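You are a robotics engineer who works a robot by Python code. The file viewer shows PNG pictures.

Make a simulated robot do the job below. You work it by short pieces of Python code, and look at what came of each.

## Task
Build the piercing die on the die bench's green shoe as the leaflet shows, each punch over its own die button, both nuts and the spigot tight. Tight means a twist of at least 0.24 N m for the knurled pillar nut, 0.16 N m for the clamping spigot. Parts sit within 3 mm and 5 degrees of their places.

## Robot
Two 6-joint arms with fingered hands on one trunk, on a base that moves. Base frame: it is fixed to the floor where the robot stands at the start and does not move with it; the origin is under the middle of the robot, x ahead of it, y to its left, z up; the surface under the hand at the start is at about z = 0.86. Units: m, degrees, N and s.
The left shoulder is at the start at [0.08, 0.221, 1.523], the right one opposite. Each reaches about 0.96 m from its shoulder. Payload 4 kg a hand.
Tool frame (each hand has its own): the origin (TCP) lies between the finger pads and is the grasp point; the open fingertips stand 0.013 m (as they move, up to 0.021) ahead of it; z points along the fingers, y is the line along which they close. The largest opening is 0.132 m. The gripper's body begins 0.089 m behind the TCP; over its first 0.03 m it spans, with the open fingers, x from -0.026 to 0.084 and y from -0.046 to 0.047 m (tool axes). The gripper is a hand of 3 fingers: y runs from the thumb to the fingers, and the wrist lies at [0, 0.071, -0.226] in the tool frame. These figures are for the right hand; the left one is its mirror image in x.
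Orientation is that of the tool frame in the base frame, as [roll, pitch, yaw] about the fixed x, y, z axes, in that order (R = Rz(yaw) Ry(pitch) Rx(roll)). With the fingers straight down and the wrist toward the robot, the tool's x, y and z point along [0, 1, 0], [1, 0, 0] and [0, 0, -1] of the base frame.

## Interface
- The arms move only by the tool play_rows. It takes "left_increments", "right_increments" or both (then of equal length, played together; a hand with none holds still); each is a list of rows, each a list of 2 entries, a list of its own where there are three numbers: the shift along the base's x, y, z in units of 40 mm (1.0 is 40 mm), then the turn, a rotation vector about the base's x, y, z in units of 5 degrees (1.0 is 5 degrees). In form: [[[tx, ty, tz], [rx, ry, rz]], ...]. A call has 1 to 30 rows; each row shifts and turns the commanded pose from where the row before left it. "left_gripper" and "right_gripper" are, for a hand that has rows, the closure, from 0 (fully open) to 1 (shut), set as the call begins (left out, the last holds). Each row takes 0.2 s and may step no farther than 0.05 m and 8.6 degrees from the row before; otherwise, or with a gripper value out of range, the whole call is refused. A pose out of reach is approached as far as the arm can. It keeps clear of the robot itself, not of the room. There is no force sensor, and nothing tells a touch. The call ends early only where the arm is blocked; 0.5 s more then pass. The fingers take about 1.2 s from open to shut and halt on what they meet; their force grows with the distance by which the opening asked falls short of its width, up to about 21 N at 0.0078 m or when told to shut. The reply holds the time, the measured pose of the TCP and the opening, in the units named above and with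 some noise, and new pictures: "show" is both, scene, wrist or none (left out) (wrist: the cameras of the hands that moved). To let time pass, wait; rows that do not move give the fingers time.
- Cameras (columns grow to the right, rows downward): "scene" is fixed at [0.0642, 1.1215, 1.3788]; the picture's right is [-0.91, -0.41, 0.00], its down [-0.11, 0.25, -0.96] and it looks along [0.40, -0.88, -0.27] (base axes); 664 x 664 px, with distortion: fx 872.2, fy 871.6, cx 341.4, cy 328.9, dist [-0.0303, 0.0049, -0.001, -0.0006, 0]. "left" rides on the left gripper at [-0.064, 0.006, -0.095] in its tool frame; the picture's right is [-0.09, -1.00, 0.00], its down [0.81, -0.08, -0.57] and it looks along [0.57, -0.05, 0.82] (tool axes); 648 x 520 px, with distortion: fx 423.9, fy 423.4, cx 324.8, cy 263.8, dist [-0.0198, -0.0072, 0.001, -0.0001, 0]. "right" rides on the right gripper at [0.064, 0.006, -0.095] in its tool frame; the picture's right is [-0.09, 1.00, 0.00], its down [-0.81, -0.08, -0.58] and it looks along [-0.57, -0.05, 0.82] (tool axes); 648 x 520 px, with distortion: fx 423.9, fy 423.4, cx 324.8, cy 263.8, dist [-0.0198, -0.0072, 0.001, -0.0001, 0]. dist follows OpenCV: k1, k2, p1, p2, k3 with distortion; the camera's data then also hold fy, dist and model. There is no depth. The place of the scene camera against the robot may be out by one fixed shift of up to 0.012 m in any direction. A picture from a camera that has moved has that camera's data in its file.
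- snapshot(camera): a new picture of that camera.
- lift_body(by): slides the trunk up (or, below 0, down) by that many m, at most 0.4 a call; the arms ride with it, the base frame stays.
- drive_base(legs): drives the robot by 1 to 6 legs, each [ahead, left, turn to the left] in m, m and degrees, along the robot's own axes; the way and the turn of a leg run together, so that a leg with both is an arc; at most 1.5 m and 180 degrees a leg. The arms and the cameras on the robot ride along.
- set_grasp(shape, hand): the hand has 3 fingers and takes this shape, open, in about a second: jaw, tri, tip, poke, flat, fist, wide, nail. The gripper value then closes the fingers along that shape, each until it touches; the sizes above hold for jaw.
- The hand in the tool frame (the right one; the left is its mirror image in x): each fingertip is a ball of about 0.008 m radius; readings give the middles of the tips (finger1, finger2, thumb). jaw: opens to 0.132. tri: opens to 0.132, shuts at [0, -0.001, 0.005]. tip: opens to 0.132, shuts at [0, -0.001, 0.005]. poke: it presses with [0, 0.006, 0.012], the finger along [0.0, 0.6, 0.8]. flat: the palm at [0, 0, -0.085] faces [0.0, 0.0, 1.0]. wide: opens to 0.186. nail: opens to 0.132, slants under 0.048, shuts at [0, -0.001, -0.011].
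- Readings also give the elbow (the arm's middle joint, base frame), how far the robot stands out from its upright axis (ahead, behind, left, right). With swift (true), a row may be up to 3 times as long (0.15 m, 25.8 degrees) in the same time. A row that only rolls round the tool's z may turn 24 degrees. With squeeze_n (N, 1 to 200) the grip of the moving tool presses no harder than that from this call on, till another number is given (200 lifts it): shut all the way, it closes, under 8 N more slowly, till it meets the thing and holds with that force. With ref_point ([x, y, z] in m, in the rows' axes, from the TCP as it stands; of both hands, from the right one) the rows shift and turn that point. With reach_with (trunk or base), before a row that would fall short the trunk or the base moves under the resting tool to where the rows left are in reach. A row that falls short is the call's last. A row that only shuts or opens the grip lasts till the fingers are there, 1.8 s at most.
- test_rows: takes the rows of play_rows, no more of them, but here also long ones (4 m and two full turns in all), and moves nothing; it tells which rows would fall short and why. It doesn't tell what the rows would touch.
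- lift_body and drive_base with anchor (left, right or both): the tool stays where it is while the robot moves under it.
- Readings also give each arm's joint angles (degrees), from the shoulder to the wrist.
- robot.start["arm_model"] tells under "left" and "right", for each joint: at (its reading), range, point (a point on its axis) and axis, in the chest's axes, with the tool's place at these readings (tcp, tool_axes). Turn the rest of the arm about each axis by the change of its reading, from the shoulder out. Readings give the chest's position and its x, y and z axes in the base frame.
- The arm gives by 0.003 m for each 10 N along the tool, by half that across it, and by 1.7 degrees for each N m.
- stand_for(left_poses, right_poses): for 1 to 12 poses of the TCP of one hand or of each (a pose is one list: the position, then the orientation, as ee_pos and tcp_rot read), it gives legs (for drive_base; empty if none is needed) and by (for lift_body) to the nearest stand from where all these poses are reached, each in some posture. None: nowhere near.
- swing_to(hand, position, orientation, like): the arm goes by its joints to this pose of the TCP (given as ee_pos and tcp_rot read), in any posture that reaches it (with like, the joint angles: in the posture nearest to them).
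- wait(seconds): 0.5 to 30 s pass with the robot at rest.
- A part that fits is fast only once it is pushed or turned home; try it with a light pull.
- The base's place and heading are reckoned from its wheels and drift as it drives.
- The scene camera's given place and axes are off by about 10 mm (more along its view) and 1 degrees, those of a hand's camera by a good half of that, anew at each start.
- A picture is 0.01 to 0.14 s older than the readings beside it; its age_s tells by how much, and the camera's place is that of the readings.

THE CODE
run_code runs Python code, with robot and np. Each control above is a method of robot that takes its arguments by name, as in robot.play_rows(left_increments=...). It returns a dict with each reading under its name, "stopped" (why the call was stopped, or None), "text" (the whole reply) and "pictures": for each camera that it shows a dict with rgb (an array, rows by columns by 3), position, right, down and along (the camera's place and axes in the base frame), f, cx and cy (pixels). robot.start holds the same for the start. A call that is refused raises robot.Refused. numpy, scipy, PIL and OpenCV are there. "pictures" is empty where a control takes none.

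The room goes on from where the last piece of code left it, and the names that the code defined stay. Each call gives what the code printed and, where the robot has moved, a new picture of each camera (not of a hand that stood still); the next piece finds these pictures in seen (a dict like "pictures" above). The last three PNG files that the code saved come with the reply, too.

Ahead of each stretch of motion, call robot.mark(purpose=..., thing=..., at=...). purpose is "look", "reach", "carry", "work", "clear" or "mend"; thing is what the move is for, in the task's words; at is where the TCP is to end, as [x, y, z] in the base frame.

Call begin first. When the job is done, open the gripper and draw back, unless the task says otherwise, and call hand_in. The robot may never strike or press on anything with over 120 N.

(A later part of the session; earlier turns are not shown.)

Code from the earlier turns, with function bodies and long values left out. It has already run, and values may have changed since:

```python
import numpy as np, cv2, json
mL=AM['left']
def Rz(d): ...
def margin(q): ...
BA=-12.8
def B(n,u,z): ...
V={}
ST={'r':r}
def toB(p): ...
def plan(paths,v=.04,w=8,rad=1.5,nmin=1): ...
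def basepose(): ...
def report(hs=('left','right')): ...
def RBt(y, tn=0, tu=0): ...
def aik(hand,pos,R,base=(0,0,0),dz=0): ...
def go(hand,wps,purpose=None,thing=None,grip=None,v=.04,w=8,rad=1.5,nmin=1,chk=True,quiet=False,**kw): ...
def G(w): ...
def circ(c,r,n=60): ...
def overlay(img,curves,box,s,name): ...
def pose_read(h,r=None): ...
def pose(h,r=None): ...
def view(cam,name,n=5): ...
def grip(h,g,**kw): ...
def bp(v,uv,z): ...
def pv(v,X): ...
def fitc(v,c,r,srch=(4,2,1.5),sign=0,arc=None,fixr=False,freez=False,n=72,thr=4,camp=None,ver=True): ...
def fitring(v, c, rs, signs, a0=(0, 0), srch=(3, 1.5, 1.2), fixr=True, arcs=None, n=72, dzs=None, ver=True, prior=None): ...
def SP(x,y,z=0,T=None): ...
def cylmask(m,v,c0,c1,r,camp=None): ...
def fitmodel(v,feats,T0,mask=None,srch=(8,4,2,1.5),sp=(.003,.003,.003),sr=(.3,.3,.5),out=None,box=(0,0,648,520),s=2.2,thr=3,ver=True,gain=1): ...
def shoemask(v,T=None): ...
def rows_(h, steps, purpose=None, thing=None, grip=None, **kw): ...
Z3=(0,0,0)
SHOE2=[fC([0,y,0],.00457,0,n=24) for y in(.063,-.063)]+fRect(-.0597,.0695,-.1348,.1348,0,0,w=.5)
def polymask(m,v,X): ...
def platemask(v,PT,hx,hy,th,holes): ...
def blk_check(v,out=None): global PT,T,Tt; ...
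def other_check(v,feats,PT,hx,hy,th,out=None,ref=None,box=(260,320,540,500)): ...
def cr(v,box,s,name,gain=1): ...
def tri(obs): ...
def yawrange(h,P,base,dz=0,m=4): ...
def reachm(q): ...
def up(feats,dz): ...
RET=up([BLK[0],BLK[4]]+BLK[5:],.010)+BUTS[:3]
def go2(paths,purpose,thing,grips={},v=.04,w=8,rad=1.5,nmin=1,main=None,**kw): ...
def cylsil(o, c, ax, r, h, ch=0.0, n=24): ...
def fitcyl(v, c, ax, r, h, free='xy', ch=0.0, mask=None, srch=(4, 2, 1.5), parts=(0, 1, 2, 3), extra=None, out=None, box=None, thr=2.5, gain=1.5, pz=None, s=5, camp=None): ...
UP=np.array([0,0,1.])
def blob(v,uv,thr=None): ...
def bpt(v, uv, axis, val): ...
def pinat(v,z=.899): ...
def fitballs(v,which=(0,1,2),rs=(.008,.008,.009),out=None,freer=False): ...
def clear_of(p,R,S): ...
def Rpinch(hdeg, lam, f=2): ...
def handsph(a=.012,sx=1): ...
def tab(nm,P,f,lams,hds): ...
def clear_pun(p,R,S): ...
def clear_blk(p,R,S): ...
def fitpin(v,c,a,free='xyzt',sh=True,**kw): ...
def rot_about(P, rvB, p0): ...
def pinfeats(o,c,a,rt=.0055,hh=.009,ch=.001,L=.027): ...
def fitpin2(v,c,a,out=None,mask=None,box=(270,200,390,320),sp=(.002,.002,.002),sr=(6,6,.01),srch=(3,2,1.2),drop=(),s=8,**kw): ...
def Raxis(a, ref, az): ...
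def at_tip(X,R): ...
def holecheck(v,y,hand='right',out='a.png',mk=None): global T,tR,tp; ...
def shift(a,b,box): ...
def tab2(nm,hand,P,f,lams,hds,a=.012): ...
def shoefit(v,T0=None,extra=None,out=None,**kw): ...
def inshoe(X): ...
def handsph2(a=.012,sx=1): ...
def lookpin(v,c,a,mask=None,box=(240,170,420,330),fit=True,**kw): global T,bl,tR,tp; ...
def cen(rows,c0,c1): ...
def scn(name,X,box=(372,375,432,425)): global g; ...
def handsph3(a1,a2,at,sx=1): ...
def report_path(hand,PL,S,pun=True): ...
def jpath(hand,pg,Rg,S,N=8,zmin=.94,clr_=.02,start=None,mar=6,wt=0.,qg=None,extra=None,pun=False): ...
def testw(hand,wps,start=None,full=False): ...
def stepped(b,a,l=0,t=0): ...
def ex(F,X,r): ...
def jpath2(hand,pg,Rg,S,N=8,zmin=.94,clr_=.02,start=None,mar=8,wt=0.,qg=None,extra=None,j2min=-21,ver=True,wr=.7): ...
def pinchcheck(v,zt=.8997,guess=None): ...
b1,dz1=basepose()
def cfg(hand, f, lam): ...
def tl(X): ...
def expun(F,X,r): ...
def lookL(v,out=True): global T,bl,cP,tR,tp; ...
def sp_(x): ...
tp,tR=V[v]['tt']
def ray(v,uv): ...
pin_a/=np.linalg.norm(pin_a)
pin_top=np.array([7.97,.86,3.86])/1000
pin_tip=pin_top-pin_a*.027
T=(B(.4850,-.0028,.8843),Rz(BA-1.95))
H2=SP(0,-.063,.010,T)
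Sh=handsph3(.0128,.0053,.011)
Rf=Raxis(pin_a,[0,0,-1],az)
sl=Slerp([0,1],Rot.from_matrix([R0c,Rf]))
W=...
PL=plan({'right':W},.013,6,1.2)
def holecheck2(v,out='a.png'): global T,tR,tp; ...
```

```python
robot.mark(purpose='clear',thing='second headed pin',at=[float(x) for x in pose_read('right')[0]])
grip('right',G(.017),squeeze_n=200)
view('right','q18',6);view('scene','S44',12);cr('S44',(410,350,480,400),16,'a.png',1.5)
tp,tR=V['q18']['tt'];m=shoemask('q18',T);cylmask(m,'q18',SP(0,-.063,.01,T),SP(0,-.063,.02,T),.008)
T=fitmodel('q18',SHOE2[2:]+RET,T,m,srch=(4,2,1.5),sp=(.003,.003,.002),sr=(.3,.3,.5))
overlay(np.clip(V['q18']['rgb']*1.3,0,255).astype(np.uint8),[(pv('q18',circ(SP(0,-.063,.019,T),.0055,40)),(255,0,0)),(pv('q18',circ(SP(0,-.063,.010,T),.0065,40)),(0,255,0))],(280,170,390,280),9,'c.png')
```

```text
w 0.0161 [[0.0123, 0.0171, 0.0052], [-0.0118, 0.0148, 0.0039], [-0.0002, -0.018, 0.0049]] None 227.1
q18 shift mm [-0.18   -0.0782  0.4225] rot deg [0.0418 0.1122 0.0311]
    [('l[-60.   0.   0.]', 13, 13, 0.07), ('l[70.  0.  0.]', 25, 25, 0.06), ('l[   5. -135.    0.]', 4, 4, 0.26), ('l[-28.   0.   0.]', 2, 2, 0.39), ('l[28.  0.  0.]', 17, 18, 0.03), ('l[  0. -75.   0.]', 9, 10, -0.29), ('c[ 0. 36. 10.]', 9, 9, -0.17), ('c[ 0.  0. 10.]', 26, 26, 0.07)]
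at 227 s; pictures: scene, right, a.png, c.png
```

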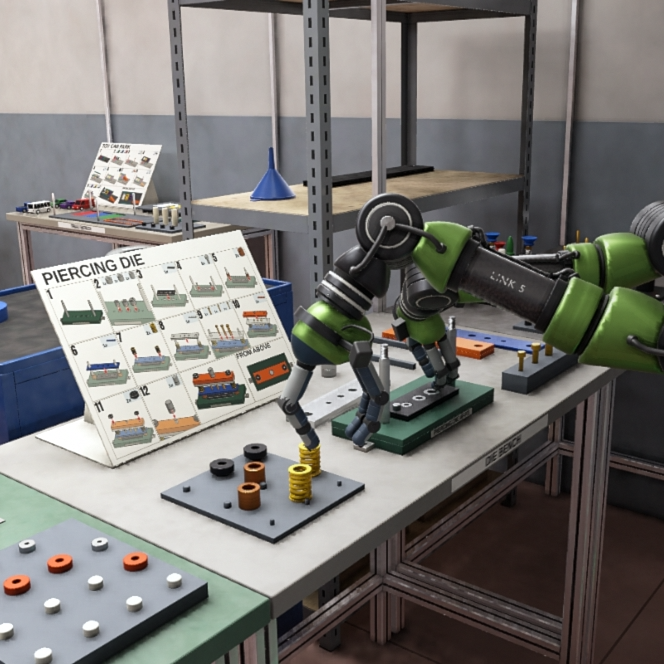

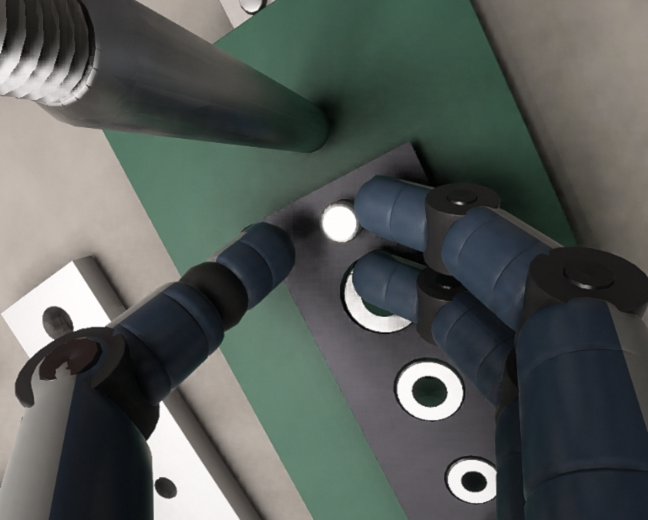

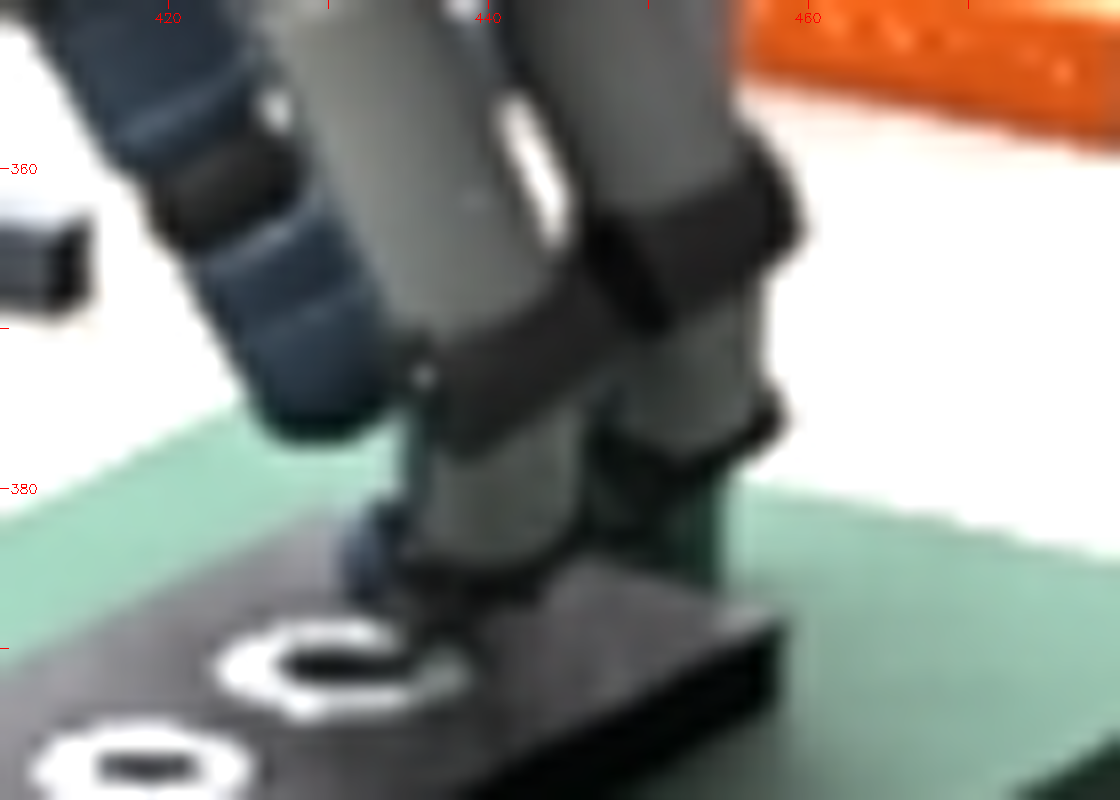

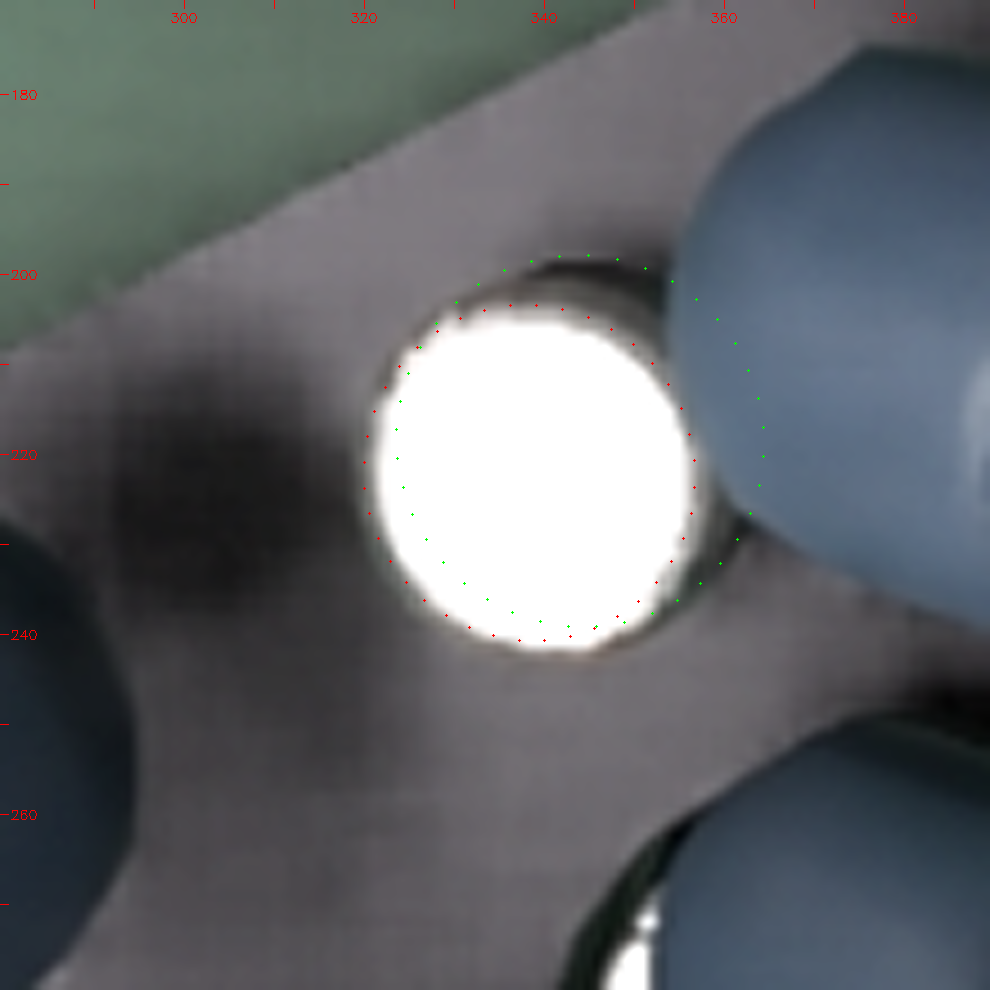

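```python
SH_T=(B(.4850,-.0030,.8845),Rz(BA-1.95));T=SH_T;PIL_=[toB(SP(0,y))[:2] for y in(.095,-.095)];print(PIL_)
def bstand(n,u,h): b=B(n,u,0);return (b[0],b[1],h)
print('now',toB(np.r_[b1[:2],0]),b1)
def worst(hand,P,bs_,dz_):
    qs=[aik(hand,P,RBt(y),bs_,dz_) for y in range(0,360,15)]
    return sum(q is None for q in qs),int(min([q[5] for q in qs if q is not None] or [0]))
for dz_ in(0,.03,.06):
    for n_ in(0,-.06,-.12,-.18):
        bs_=bstand(n_,-.055,0)
        print(dz_,n_,'L leftpil',worst('left',SP(0,.095,.11),bs_,dz_),'L rightpil',worst('left',SP(0,-.095,.11),bs_,dz_),'R rightpil',worst('right',SP(0,-.095,.11),bs_,dz_),'R leftpil',worst('right',SP(0,.095,.11),bs_,dz_),'R mid',worst('right',SP(0,0,.13),bs_,dz_),'R blue',worst('right',B(.612,-.455,.875),bs_,dz_))
print(mR['axis'] if 'mR' in globals() else mL['axis'],mL['point'],mL['tcp'],mL['tool_axes'])
```

```text
[array([0.4882, 0.0919]), array([ 0.4818, -0.0979])]
now [-0.1259 -0.0521  0.    ] [-0.1343, -0.0229, -0.9]
0 0 L leftpil (0, -140) L rightpil (0, -133) R rightpil (0, -146) R leftpil (0, -137) R mid (0, -146) R blue (4, -102)
0 -0.06 L leftpil (0, -133) L rightpil (0, -119) R rightpil (0, -142) R leftpil (0, -130) R mid (0, -142) R blue (12, -75)
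0 -0.12 L leftpil (0, -117) L rightpil (10, -92) R rightpil (0, -137) R leftpil (2, -114) R mid (0, -135) R blue (18, -44)
0 -0.18 L leftpil (10, -87) L rightpil (16, -62) R rightpil (0, -128) R leftpil (11, -89) R mid (0, -120) R blue (24, 0)
0.03 0 L leftpil (0, -135) L rightpil (0, -127) R rightpil (0, -141) R leftpil (0, -132) R mid (0, -141) R blue (8, -89)
0.03 -0.06 L leftpil (0, -128) L rightpil (4, -109) R rightpil (0, -138) R leftpil (0, -124) R mid (0, -137) R blue (14, -62)
0.03 -0.12 L leftpil (4, -107) L rightpil (12, -82) R rightpil (0, -132) R leftpil (6, -104) R mid (0, -129) R blue (23, -20)
0.03 -0.18 L leftpil (12, -78) L rightpil (18, -51) R rightpil (0, -121) R leftpil (12, -80) R mid (4, -110) R blue (24, 0)
0.06 0 L leftpil (0, -130) L rightpil (0, -121) R rightpil (0, -136) R leftpil (0, -126) R mid (0, -136) R blue (10, -76)
0.06 -0.06 L leftpil (0, -121) L rightpil (7, -99) R rightpil (0, -133) R leftpil (0, -117) R mid (0, -132) R blue (17, -46)
0.06 -0.12 L leftpil (8, -97) L rightpil (13, -72) R rightpil (0, -126) R leftpil (8, -94) R mid (0, -123) R blue (24, 0)
0.06 -0.18 L leftpil (14, -67) L rightpil (20, -37) R rightpil (0, -111) R leftpil (14, -69) R mid (7, -100) R blue (24, 0)
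[[-0.0039, -0.0002, 1.0], [0.0, -1.0, -0.0002], [0.0, 0.0, 0.0], [0.0, -1.0, -0.0002], [-0.9988, 0.0001, -0.0484], [0.0, -1.0, -0.0002], [0.1901, -0.0002, 0.9818]] [[0.0736, 0.2206, 0.1041], [0.074, 0.2206, 0.0005], [0.1416, 0.2206, -0.0895], [0.3295, 0.2206, -0.2766], [0.4406, 0.2206, -0.3093], [0.6729, 0.2206, -0.298], [0.6596, 0.2206, -0.3667]] [0.7206, 0.2206, -0.5296] [[0.0002, 1.0, 0.0002], [0.8743, -0.0003, 0.4854], [0.4854, 0.0001, -0.8743]]
at 227 s; pictures: none, as the robot has not moved
```

```python
for nm,uv in(('pillar hole',(189,157.5)),('small',(139,63)),('mid',(112,12.5)),('c1',(144,213)),('c2',(264,177))):
    print(nm,toB(bp('q6',uv,.8657)))
bF=bstand(0,-.055,0)
for dz_ in(-.02,0,.02):
    print(dz_,'blue',yawrange('right',B(.612,-.455,.875),bF,dz_),'shoe hi',yawrange('right',SP(0,0,.145),bF,dz_),'shoe lo',yawrange('right',SP(0,0,.04),bF,dz_),'orange',yawrange('right',B(.66,-.358,.878),bF,dz_))
    print('    L spA',yawrange('left',B(.497,.382,.893),bF,dz_),'lp hi',yawrange('left',SP(0,.095,.17),bF,dz_),'lp lo',yawrange('left',SP(0,.095,.04),bF,dz_),'rp hi',yawrange('left',SP(0,-.095,.17),bF,dz_),'rp lo',yawrange('left',SP(0,-.095,.04),bF,dz_))
    print('    R punch',yawrange('right',B(.41,-.33,.925),bF,dz_),yawrange('right',B(.414,-.22,.925),bF,dz_),'alu',yawrange('right',B(.632,.01,.88),bF,dz_),yawrange('left',B(.632,.01,.88),bF,dz_))
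```

```text
pillar hole [ 0.4926 -0.44    0.8657]
small [ 0.5523 -0.4417  0.8657]
mid [ 0.5887 -0.4425  0.8657]
c1 [ 0.4733 -0.4113  0.8657]
c2 [ 0.4709 -0.467   0.8657]
-0.02 blue [(-100, 235)] shoe hi [(-135, -70), (-40, 25)] shoe lo [(-155, -65), (-45, 45)] orange [(-90, 50), (110, 250)]
    L spA [(-55, 55), (170, 285)] lp hi [(-85, -25), (180, 245)] lp lo [(-90, 5), (155, 250)] rp hi [(-105, -35), (155, 225)] rp lo [(-110, -5), (120, 225)]
    R punch [(-95, -10), (160, 245)] [(-175, -95), (-75, 10)] alu [(-50, 55), (180, 285)] [(-175, -115), (-95, -35)]
0 blue [(-105, 40), (95, 235)] shoe hi [(-140, -70), (-40, 30)] shoe lo [(-160, -65), (-45, 50)] orange [(-90, 30), (130, 250)]
    L spA [(-55, 70), (155, 285)] lp hi [(-85, -20), (180, 245)] lp lo [(-90, 10), (150, 250)] rp hi [(-110, -35), (150, 225)] rp lo [(-110, 5), (115, 225)]
    R punch [(-95, -10), (155, 245)] [(-75, 15), (180, 265)] alu [(-170, -70), (-55, 45)] [(-165, -115), (-95, -50)]
0.02 blue [(-105, 15), (115, 240)] shoe hi [(-145, -70), (-40, 35)] shoe lo [(-165, -65), (-45, 55)] orange [(-90, 15), (145, 250)]
    L spA [(-55, 285)] lp hi [(-85, -15), (175, 245)] lp lo [(-90, 15), (145, 250)] rp hi [(-110, -30), (145, 225)] rp lo [(-110, 25), (95, 230)]
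    R punch [(-95, -5), (150, 245)] [(-75, 20), (175, 265)] alu [(-155, -70), (-55, 30)] [(-150, -115), (-95, -60)]
at 227 s; pictures: none, as the robot has not moved
```

```python
PB=B(.588,-.443,.8657)
for dz_ in(-.04,-.02,0,.015):
    print(dz_,[(int(margin(aik('right',PB+[0,0,z],RBt(y),bF,dz_)))) for z in(.012,) for y in(358,)],np.round(aik('right',PB+[0,0,.012],RBt(358),bF,dz_)))
    for P in(B(.588,-.443,.955),B(.62,-.42,.955),B(.62,-.36,.955),B(.64,-.40,.955)):
        qs=[aik('right',P,RBt(y),bF,dz_) for y in range(0,240,20)]
        print('    ',toB(P),[None if q is None else (int(q[3]),int(q[5])) for q in qs][2:9])
```

```text
-0.04 [8] [  43.   23.    0.   65.   36. -107.   67.]
     [ 0.588 -0.443  0.955] [(68, -133), (67, -137), (67, -136), (69, -132), (74, -124), (79, -115), (85, -104)]
     [ 0.62  -0.42   0.955] [(62, -130), (60, -134), (59, -134), (62, -130), (66, -124), (72, -115), (78, -104)]
     [ 0.62  -0.36   0.955] [(69, -130), (66, -135), (65, -136), (66, -134), (70, -128), (75, -119), (80, -109)]
     [ 0.64  -0.4    0.955] [(58, -127), (55, -131), (54, -132), (57, -129), (61, -123), (67, -115), (74, -105)]
-0.02 [11] [  43.   24.    0.   61.   36. -104.   65.]
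     [ 0.588 -0.443  0.955] [(65, -130), (63, -133), (63, -133), (66, -129), (70, -122), (76, -112), (82, -101)]
     [ 0.62  -0.42   0.955] [(59, -127), (56, -130), (56, -130), (58, -127), (63, -121), (69, -112), (75, -102)]
     [ 0.62  -0.36   0.955] [(65, -127), (62, -132), (61, -133), (63, -131), (66, -125), (72, -117), (77, -107)]
     [ 0.64  -0.4    0.955] [(55, -124), (51, -128), (50, -128), (53, -126), (58, -120), (64, -112), (71, -102)]
0 [14] [  43.   25.    0.   56.   35. -100.   63.]
     [ 0.588 -0.443  0.955] [(62, -127), (59, -130), (60, -129), (62, -126), (67, -119), (73, -110), (79, -99)]
     [ 0.62  -0.42   0.955] [(55, -123), (52, -126), (51, -127), (54, -124), (59, -118), (65, -110), (72, -99)]
     [ 0.62  -0.36   0.955] [(62, -124), (58, -128), (57, -129), (59, -127), (63, -122), (68, -114), (74, -104)]
     [ 0.64  -0.4    0.955] [(50, -120), (46, -124), (46, -124), (48, -122), (54, -117), (60, -109), (67, -100)]
0.015 [17] [ 43.  26.   0.  52.  35. -98.  61.]
     [ 0.588 -0.443  0.955] [(58, -124), (56, -127), (57, -127), (59, -123), (64, -117), (70, -108), (76, -97)]
     [ 0.62  -0.42   0.955] [(51, -120), (48, -123), (48, -124), (51, -121), (56, -115), (63, -107), (69, -97)]
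     [ 0.62  -0.36   0.955] [(59, -121), (55, -125), (54, -127), (56, -125), (60, -120), (65, -112), (72, -102)]
     [ 0.64  -0.4    0.955] [(46, -118), (42, -120), (41, -121), (44, -119), (50, -114), (57, -107), (65, -98)]
at 227 s; pictures: none, as the robot has not moved
```

```python
p0,R0=pose('right');print(min(clear_of(p0+UP*h,R0,handsph2(.018))[0] for h in np.linspace(0,.07,8)))
robot.mark(purpose='clear',thing='second headed pin',at=[float(x) for x in p0+UP*.06])
r=robot.lift_body(by=.06);ST['r']=r;report()
b1,dz1=basepose();off=np.r_[np.array(bF[:2])-np.array(b1[:2]),0];print(off,dz1)
Sb=handsph2(.04);Rb=RBt(358.5);pre=PB+UP*.085-off
W=jpath2('right',pre,Rb,Sb,N=9,zmin=.925,extra=expun,clr_=.022,wt=.02)
PL=plan({'right':W},.045,8.4,1.0);report_path('right',PL,Sb);print(testw('right',W))
```

```text
0.02119360865179789
left B [0.3719 0.3764 1.0508] byaw 325.12 z [-0.     -0.0025 -1.    ] w 0.0357 [6.2, 11.5, 0.0, 101.0, -23.2, -79.6, -145.3]
right B [ 0.4885 -0.0588  0.9747] byaw 242.19 z [-0.0134 -0.4241 -0.9055] w 0.0166 [-24.5, 24.5, 0.0, 63.7, -54.3, -82.2, -121.8]
t 228.6 stopped None base [-0.1343, -0.0229, -0.9] chest z 1.544
[ 0.1221 -0.0307  0.    ] 0.021600000000000064
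[ 0.489 -0.059  0.975] 242 [-0.01 -0.42 -0.91] [ -24.   24.    0.   64.  -54.  -82. -122.]
[ 0.507 -0.082  0.972] 214 [-0.06 -0.24 -0.97] [-18.  29.   0.  58. -50. -93. -99.]
[ 0.523 -0.108  0.969] 185 [-0.03 -0.09 -1.  ] [ -12.   32.    0.   55.  -42. -102.  -76.]
[ 0.529 -0.143  0.965] 163 [ 0.1   0.06 -0.99] [  -5.   28.    0.   64.  -32. -107.  -59.]
[ 0.529 -0.183  0.962] 140 [ 0.3   0.13 -0.94] [   1.   20.    0.   75.  -22. -107.  -42.]
[ 0.524 -0.224  0.96 ] 116 [ 0.45  0.1  -0.89] [   8.   15.    0.   82.  -12. -107.  -23.]
[ 0.515 -0.267  0.959] 91 [ 0.51  0.   -0.86] [  14.   12.    0.   85.   -1. -107.   -3.]
[ 0.505 -0.31   0.957] 67 [ 0.48 -0.1  -0.87] [  20.   12.    0.   86.   10. -107.   17.]
[ 0.492 -0.353  0.954] 42 [ 0.36 -0.16 -0.92] [  27.   13.    0.   84.   19. -107.   36.]
[ 0.478 -0.397  0.952] 18 [ 0.2  -0.14 -0.97] [  34.   16.    0.   79.   28. -107.   53.]
[ 0.462 -0.44   0.951] 358 [-0.  0. -1.] [  41.   24.    0.   67.   37. -108.   68.]
right 33 margins [32, 31, 29, 26, 23, 20, 18, 15, 13, 11, 9, 8, 8, 7, 7, 7, 7, 8, 8, 7, 8, 8, 8, 8, 8, 8, 8, 8, 8, 8, 7, 7, 7, 7] end [  41.   24.    0.   67.   37. -108.   68.]
pil [32, 31, 30, 30, 26, 23, 20, 20, 20, 21, 24, 27, 31, 39, 44, 47, 51, 57, 66, 76, 86, 94, 104, 115, 130, 147, 166, 188, 198, 209, 222, 237, 250, 256]
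zmin [0.95, 0.95, 0.949, 0.949, 0.949, 0.95, 0.95, 0.95, 0.951, 0.952, 0.952, 0.949, 0.945, 0.941, 0.937, 0.934, 0.932, 0.929, 0.927, 0.926, 0.925, 0.925, 0.925, 0.925, 0.925, 0.926, 0.926, 0.928, 0.929, 0.931, 0.933, 0.935, 0.937, 0.937]
pun [158, 158, 159, 157, 150, 144, 137, 130, 123, 115, 106, 97, 87, 78, 69, 62, 53, 44, 37, 31, 27, 25, 24, 24, 26, 30, 35, 34, 36, 40, 46, 55, 64, 68]
max joint step [3. 2. 0. 4. 3. 3. 6.] j6 [ -83.  -84.  -86.  -89.  -92.  -95.  -97. -100. -102. -104. -106. -107. -107. -108. -108. -108. -108. -107. -107. -108. -107. -107. -107. -107.
 -107. -107. -107. -107. -107. -107. -108. -108. -108. -108.]
every row is in reach
at 229 s; pictures: scene, right, left
```

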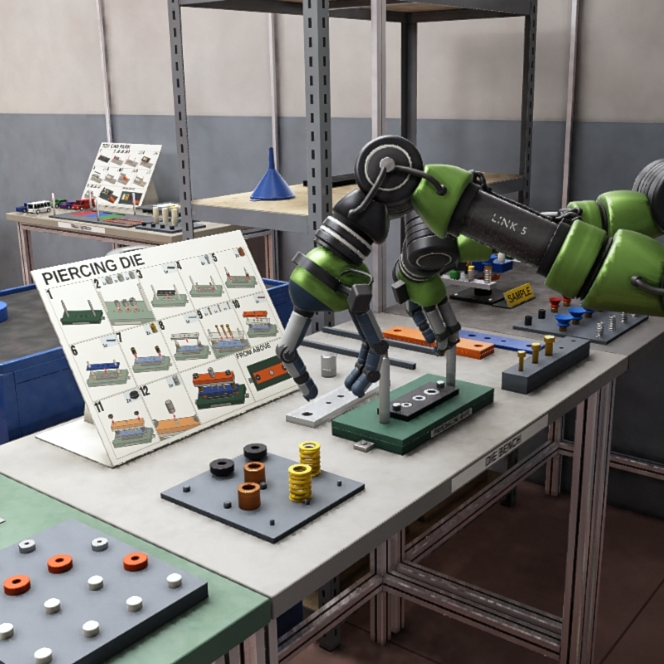

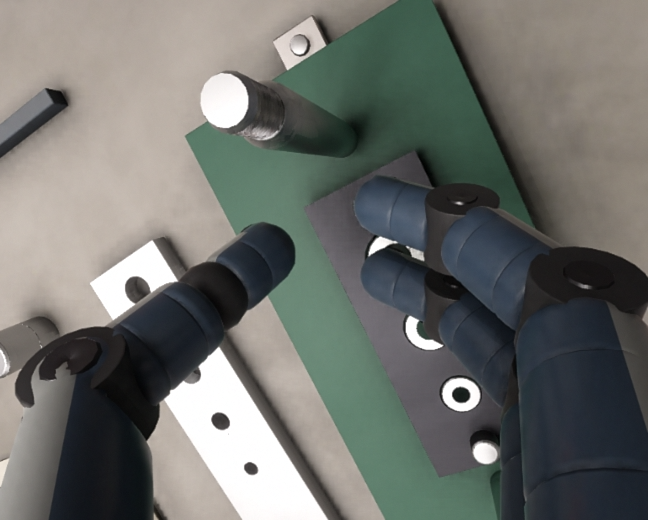

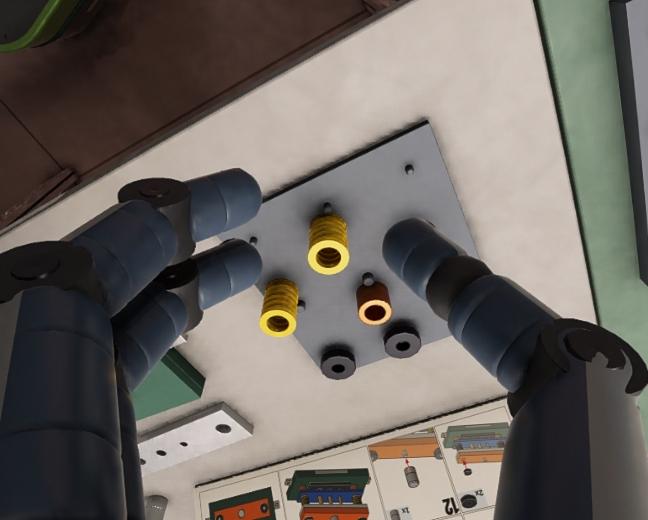

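```python
go('right',W,'reach','blue stripper plate',grip=G(.063),v=.045,w=8.4,rad=1.0)
h=np.radians(b1[2]);leg=[float(off[0]*np.cos(h)+off[1]*np.sin(h)),float(-off[0]*np.sin(h)+off[1]*np.cos(h)),0.]
robot.mark(purpose='reach',thing='copper spacer',at=[float(x) for x in pose('left')[0]+off])
r=robot.drive_base(legs=[leg]);ST['r']=r;report()
view('right','r1',4);view('left','s1',4)
```

```text
right B [ 0.4611 -0.4404  0.9506] byaw 358.73 z [ 0.0036  0.0062 -1.    ] w 0.0624 [41.4, 24.0, 0.0, 66.0, 36.9, -107.6, 67.5]
t 236.7 stopped None base [-0.1343, -0.0229, -0.9] chest z 1.5427
  err mm [-1.0396 -0.3408 -0.08  ] deg [ 0.2978 -0.2782  0.2343]
left B [0.5029 0.3712 1.0498] byaw 325.15 z [-0.0033 -0.0012 -1.    ] w 0.0357 [6.1, 11.6, 0.0, 100.9, -23.2, -79.6, -145.3]
right B [ 0.591  -0.444   0.9488] byaw 358.66 z [ 0.0025  0.0044 -1.    ] w 0.0624 [41.3, 24.0, 0.0, 66.1, 36.9, -107.6, 67.6]
t 238.6 stopped None base [-0.0114, -0.0525, -1.0] chest z 1.5429
at 239 s; pictures: scene, right, left
```

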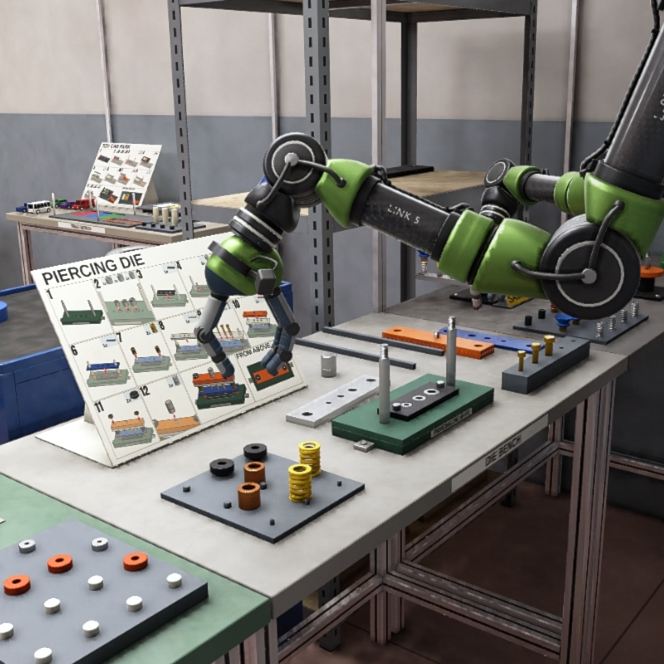

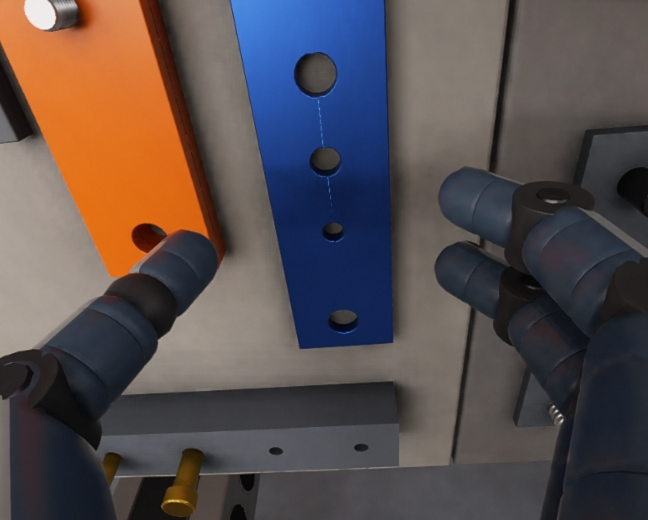

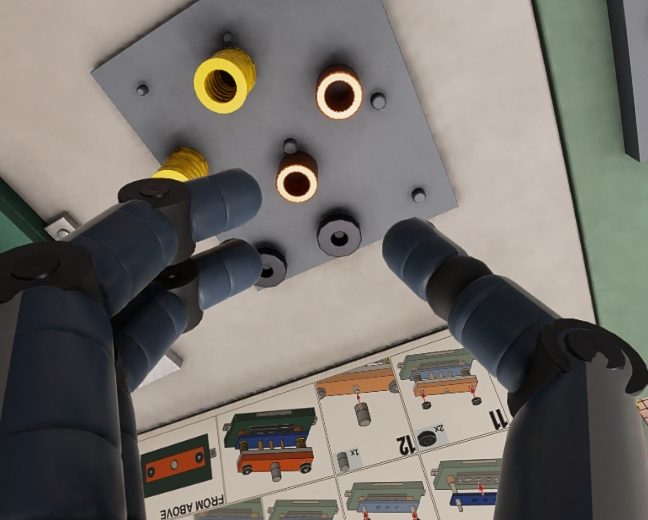

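```python
cr('s1',(180,20,440,300),4.5,'a.png',1.1)
spA,_,_=fitc('s1',bp('s1',(340,95),.8925),.0087,sign=1);spA2,_,_=fitc('s1',spA,.014,sign=-1)
spB,_,_=fitc('s1',bp('s1',(297,183),.8925),.0087,sign=1);spB2,_,_=fitc('s1',spB,.014,sign=-1)
sg1,_,_=fitc('s1',bp('s1',(221,85),.9074),.015,sign=-1)
print(tri([('s1',(378.5,101)),('c2_left',(396.5,130.5))]),tri([('s1',(290.5,147)),('c2_left',(289,184))]))
print(toB(V['s1']['tt'][0]),toB(V['c2_left']['tt'][0]))
```

```text
s1 B [502.3592 382.1703 892.5   ] dia 17.65 n 72/72 rms 0.18
s1 B [502.4375 382.1836 892.5   ] dia 26.10 n 72/72 rms 0.19
s1 B [537.6731 331.242  892.5   ] dia 17.57 n 72/72 rms 0.11
s1 B [537.5352 331.4601 892.5   ] dia 26.18 n 72/72 rms 0.17
s1 B [462.616  329.4004 907.4   ] dia 28.79 n 72/72 rms 0.12
(array([0.5234, 0.4014, 0.8665]), [0.5, 0.5]) (array([0.5226, 0.3339, 0.8626]), [0.0, 0.0])
[0.5029 0.3712 1.0498] [0.4997 0.3697 0.9915]
at 239 s; pictures: a.png
```

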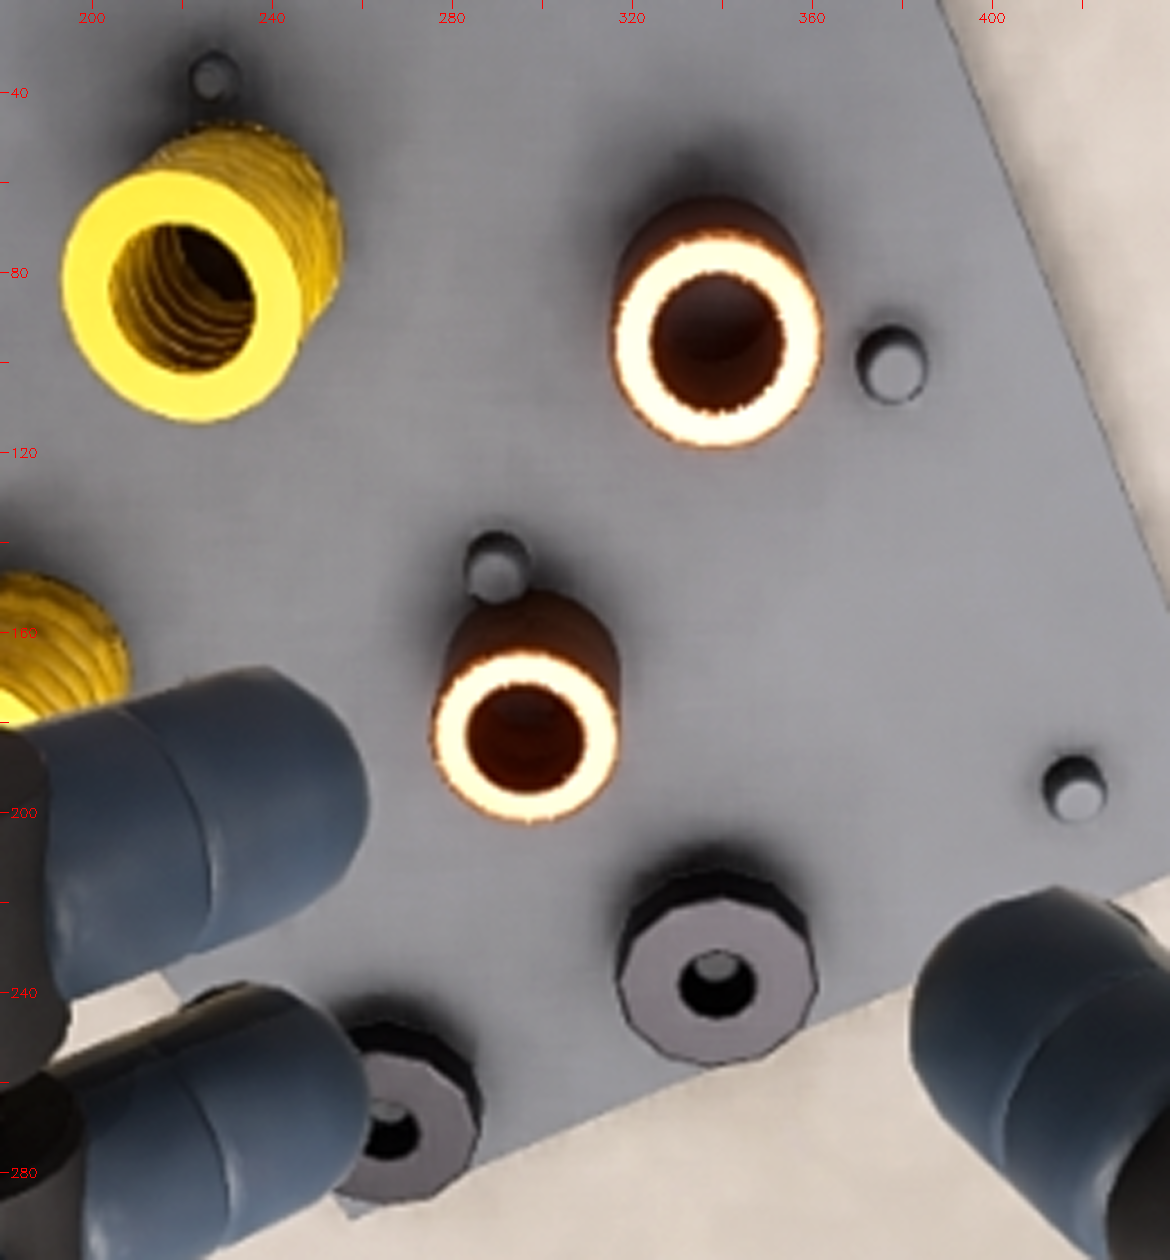

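```python
RS=RBt(325);CS=np.array([0,.0024,0])
tg=spA-RS@CS
go('left',[(tg+UP*.019,RS)],'reach','copper spacer',v=.035)
view('left','s2',3);tp,tR=V['s2']['tt']
c,_,_=fitc('s2',spA,.0087,sign=1,srch=(8,4,2,1.5));print(tR.T@(c-tp)*1000);cr('s2',(200,100,460,330),4,'a.png',1.1)
```

```text
left B [0.5016 0.3836 0.9124] byaw 325.15 z [-0.0012 -0.0004 -1.    ] w 0.0357 [7.6, 10.6, 0.0, 78.9, -26.2, -58.1, -136.4]
t 240.9 stopped None base [-0.0115, -0.0526, -1.1] chest z 1.5438
  err mm [-2.1238 -0.5441  0.9481] deg [-0.0092  0.0712  0.1507]
s2 B [501.6809 383.0987 892.5   ] dia 17.76 n 64/72 rms 0.26
[ 0.3529  0.3451 19.9482]
at 241 s; pictures: scene, left, a.png
```

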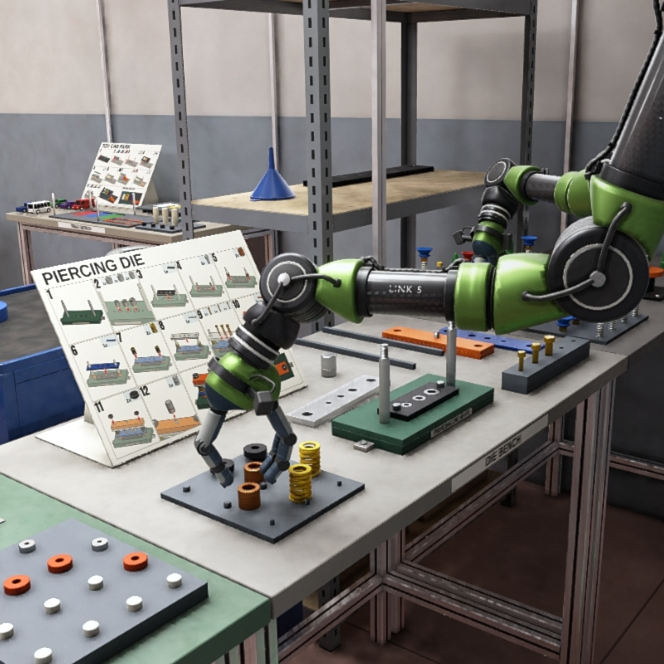

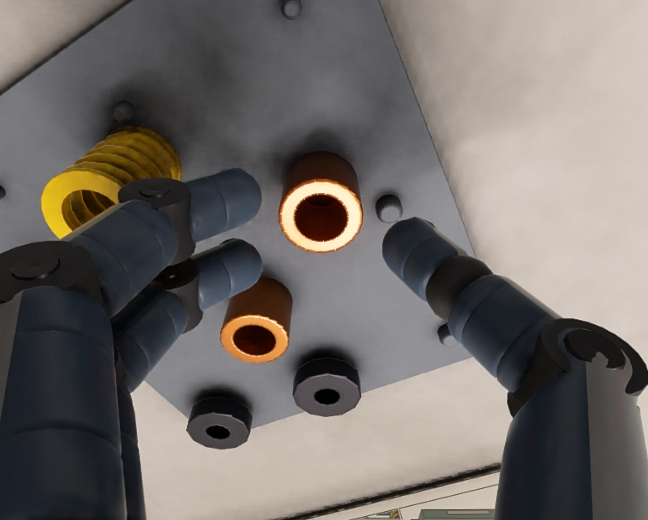

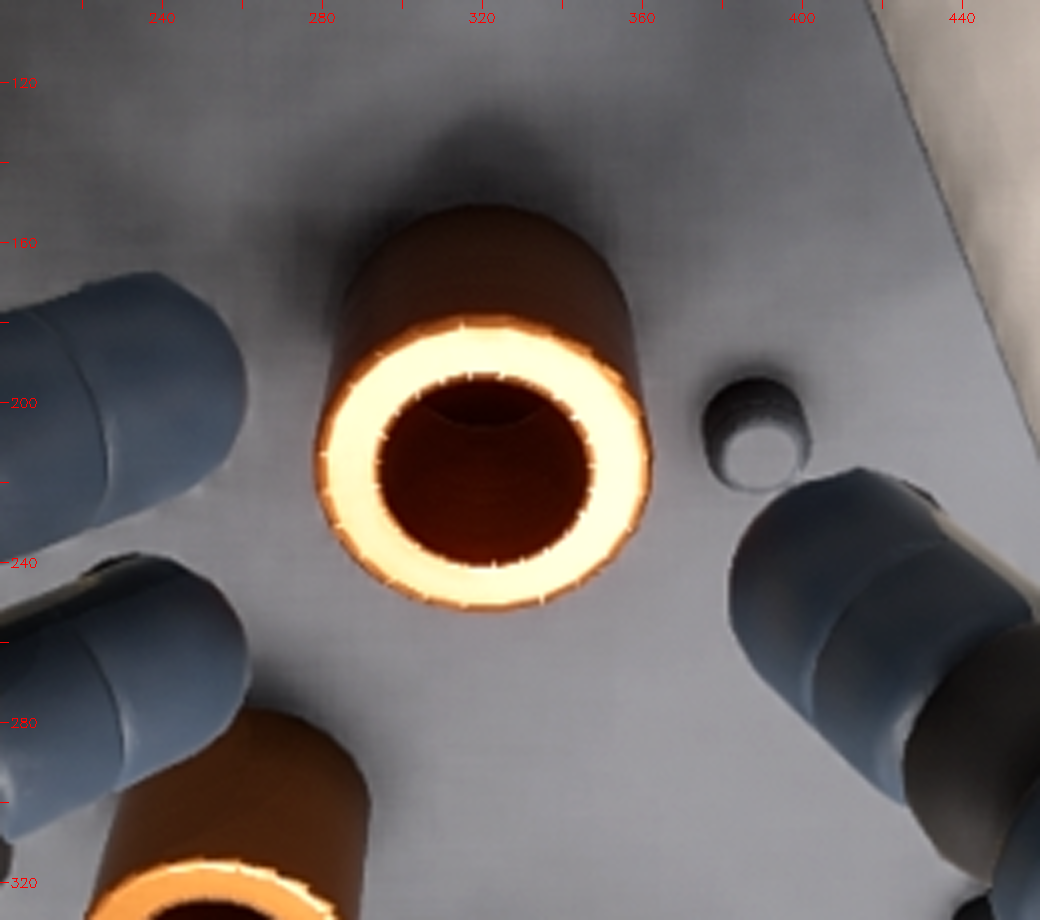

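```python
d=toB(c-tR@CS+UP*.001-tp);print(d)
rows_('left',[(d*[.6,.6,.25],Z3),(d*[.4,.4,.4],Z3),(d*[0,0,.35],Z3)],'reach','copper spacer')
grip('left',1,squeeze_n=8)
view('left','s3',3);tp,tR=V['s3']['tt'];cr('s3',(200,100,460,330),4,'a.png',1.1)
c3,a3,_=fitring('s3',tp+tR@np.array([0,.0024,.001]),[.00885,.01305],[1,-1],srch=(6,3,1.5,1.2))
```

```text
[ 0.0014  0.0015 -0.019 ]
cmd [  1.4404   1.4761 -18.9505] moved [  1.5205   1.8837 -19.8   ] now [502.7274 385.765  894.8   ] w 0.0357 t 242.1 None
w 0.0175 [[-0.0116, 0.0164, 0.005], [0.0117, 0.0217, 0.0062], [0.0, -0.0167, 0.004]] None 243.6
s3 B [501.0154 383.1622 892.3005] tool [1.1439 2.2353 1.6689] lean B deg [-0.3554  0.1835] lean tool [-0.4191  0.129 ] inl 112 129 rms 0.23 bias 0.33
at 244 s; pictures: scene, left, a.png
```

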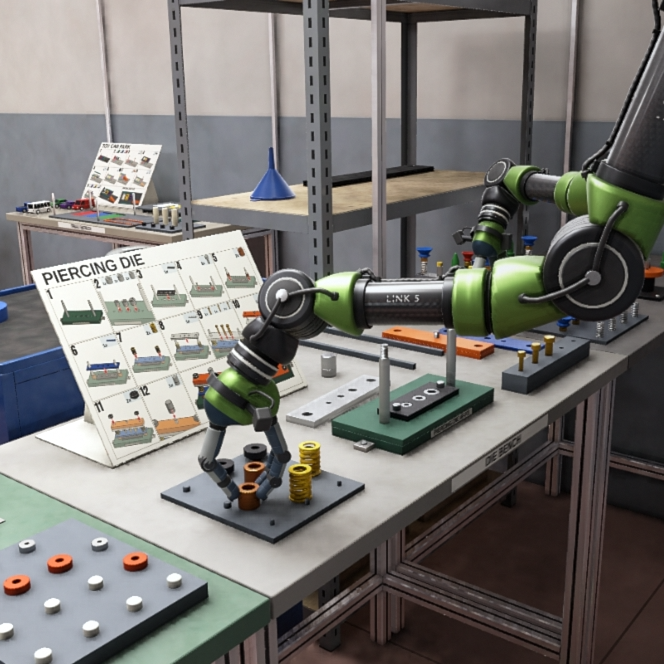

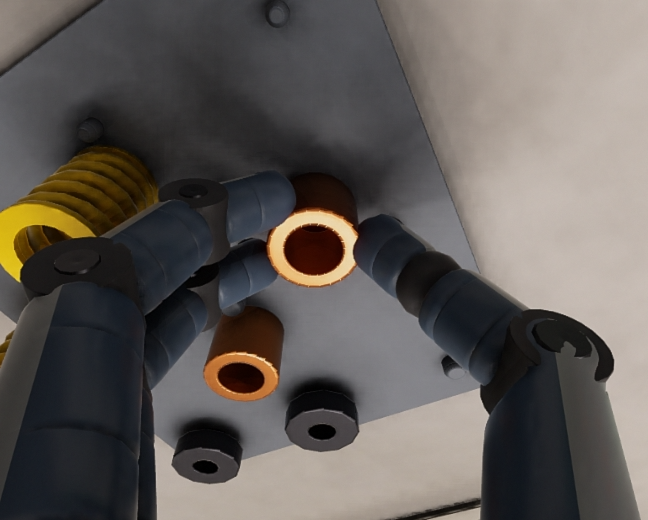

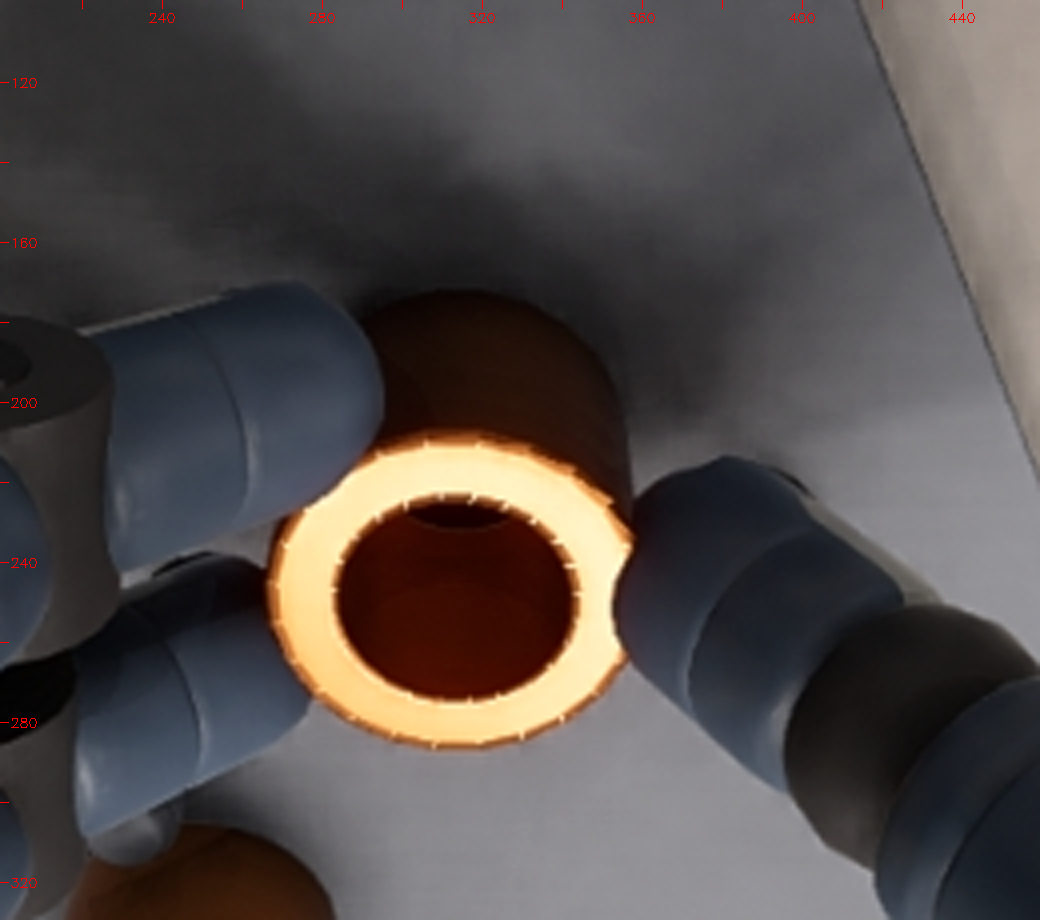

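```python
ct=tR.T@(c3-tp);cb=ct+np.array([0,0,.025])
ZP=1.0056
def pil(y,T_=None): return SP(0,y,ZP-.8845,T_)
R2=RBt(305);p0,R0=pose('left');tg=pil(-.095)+UP*.007-R2@cb
W=[(p0+UP*.045,R0),(B(.48,.27,1.02),RBt(318)),(B(.468,.12,1.058),RBt(311)),(tg+B(-.004,.035,.014),R2),(tg,R2)]
SL=np.r_[handsph2(.018,-1),[[0,.002,.014,.019]]]
PL=plan({'left':W},.04,8,1.3);report_path('left',PL,SL,False)
go('left',W,'carry','copper spacer',v=.04,rad=1.3)
view('left','s4',4);view('scene','S45',10);cr('S45',(415,280,485,340),15,'b.png',1.2)
```

```text
left 16 margins [37, 35, 34, 32, 32, 33, 34, 31, 28, 26, 23, 22, 21, 20, 20, 21, 21] end [ -51.   20.    0.   88.  -38.  -94. -113.]
pil [206, 215, 217, 194, 166, 141, 114, 86, 59, 33, 20, 28, 55, 62, 28, 6, 1]
zmin [0.861, 0.879, 0.906, 0.932, 0.954, 0.974, 0.99, 1.001, 1.011, 1.019, 1.023, 1.023, 1.022, 1.021, 1.017, 1.011, 1.006]
max joint step [5. 3. 0. 7. 2. 5. 3.] j6 [-56. -58. -63. -68. -73. -77. -80. -84. -87. -89. -92. -93. -94. -95. -95. -94. -94.]
left B [ 0.4845 -0.0961  1.0388] byaw 304.73 z [ 0.006   0.0018 -1.    ] w 0.0176 [-50.7, 19.3, 0.0, 87.9, -38.4, -92.8, -113.2]
t 247.4 stopped None base [-0.0115, -0.0526, -1.0] chest z 1.5427
  err mm [ 1.5585 -0.4096 -0.5075] deg [ 0.0257 -0.3582 -0.2697]
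at 247 s; pictures: scene, left, b.png
```

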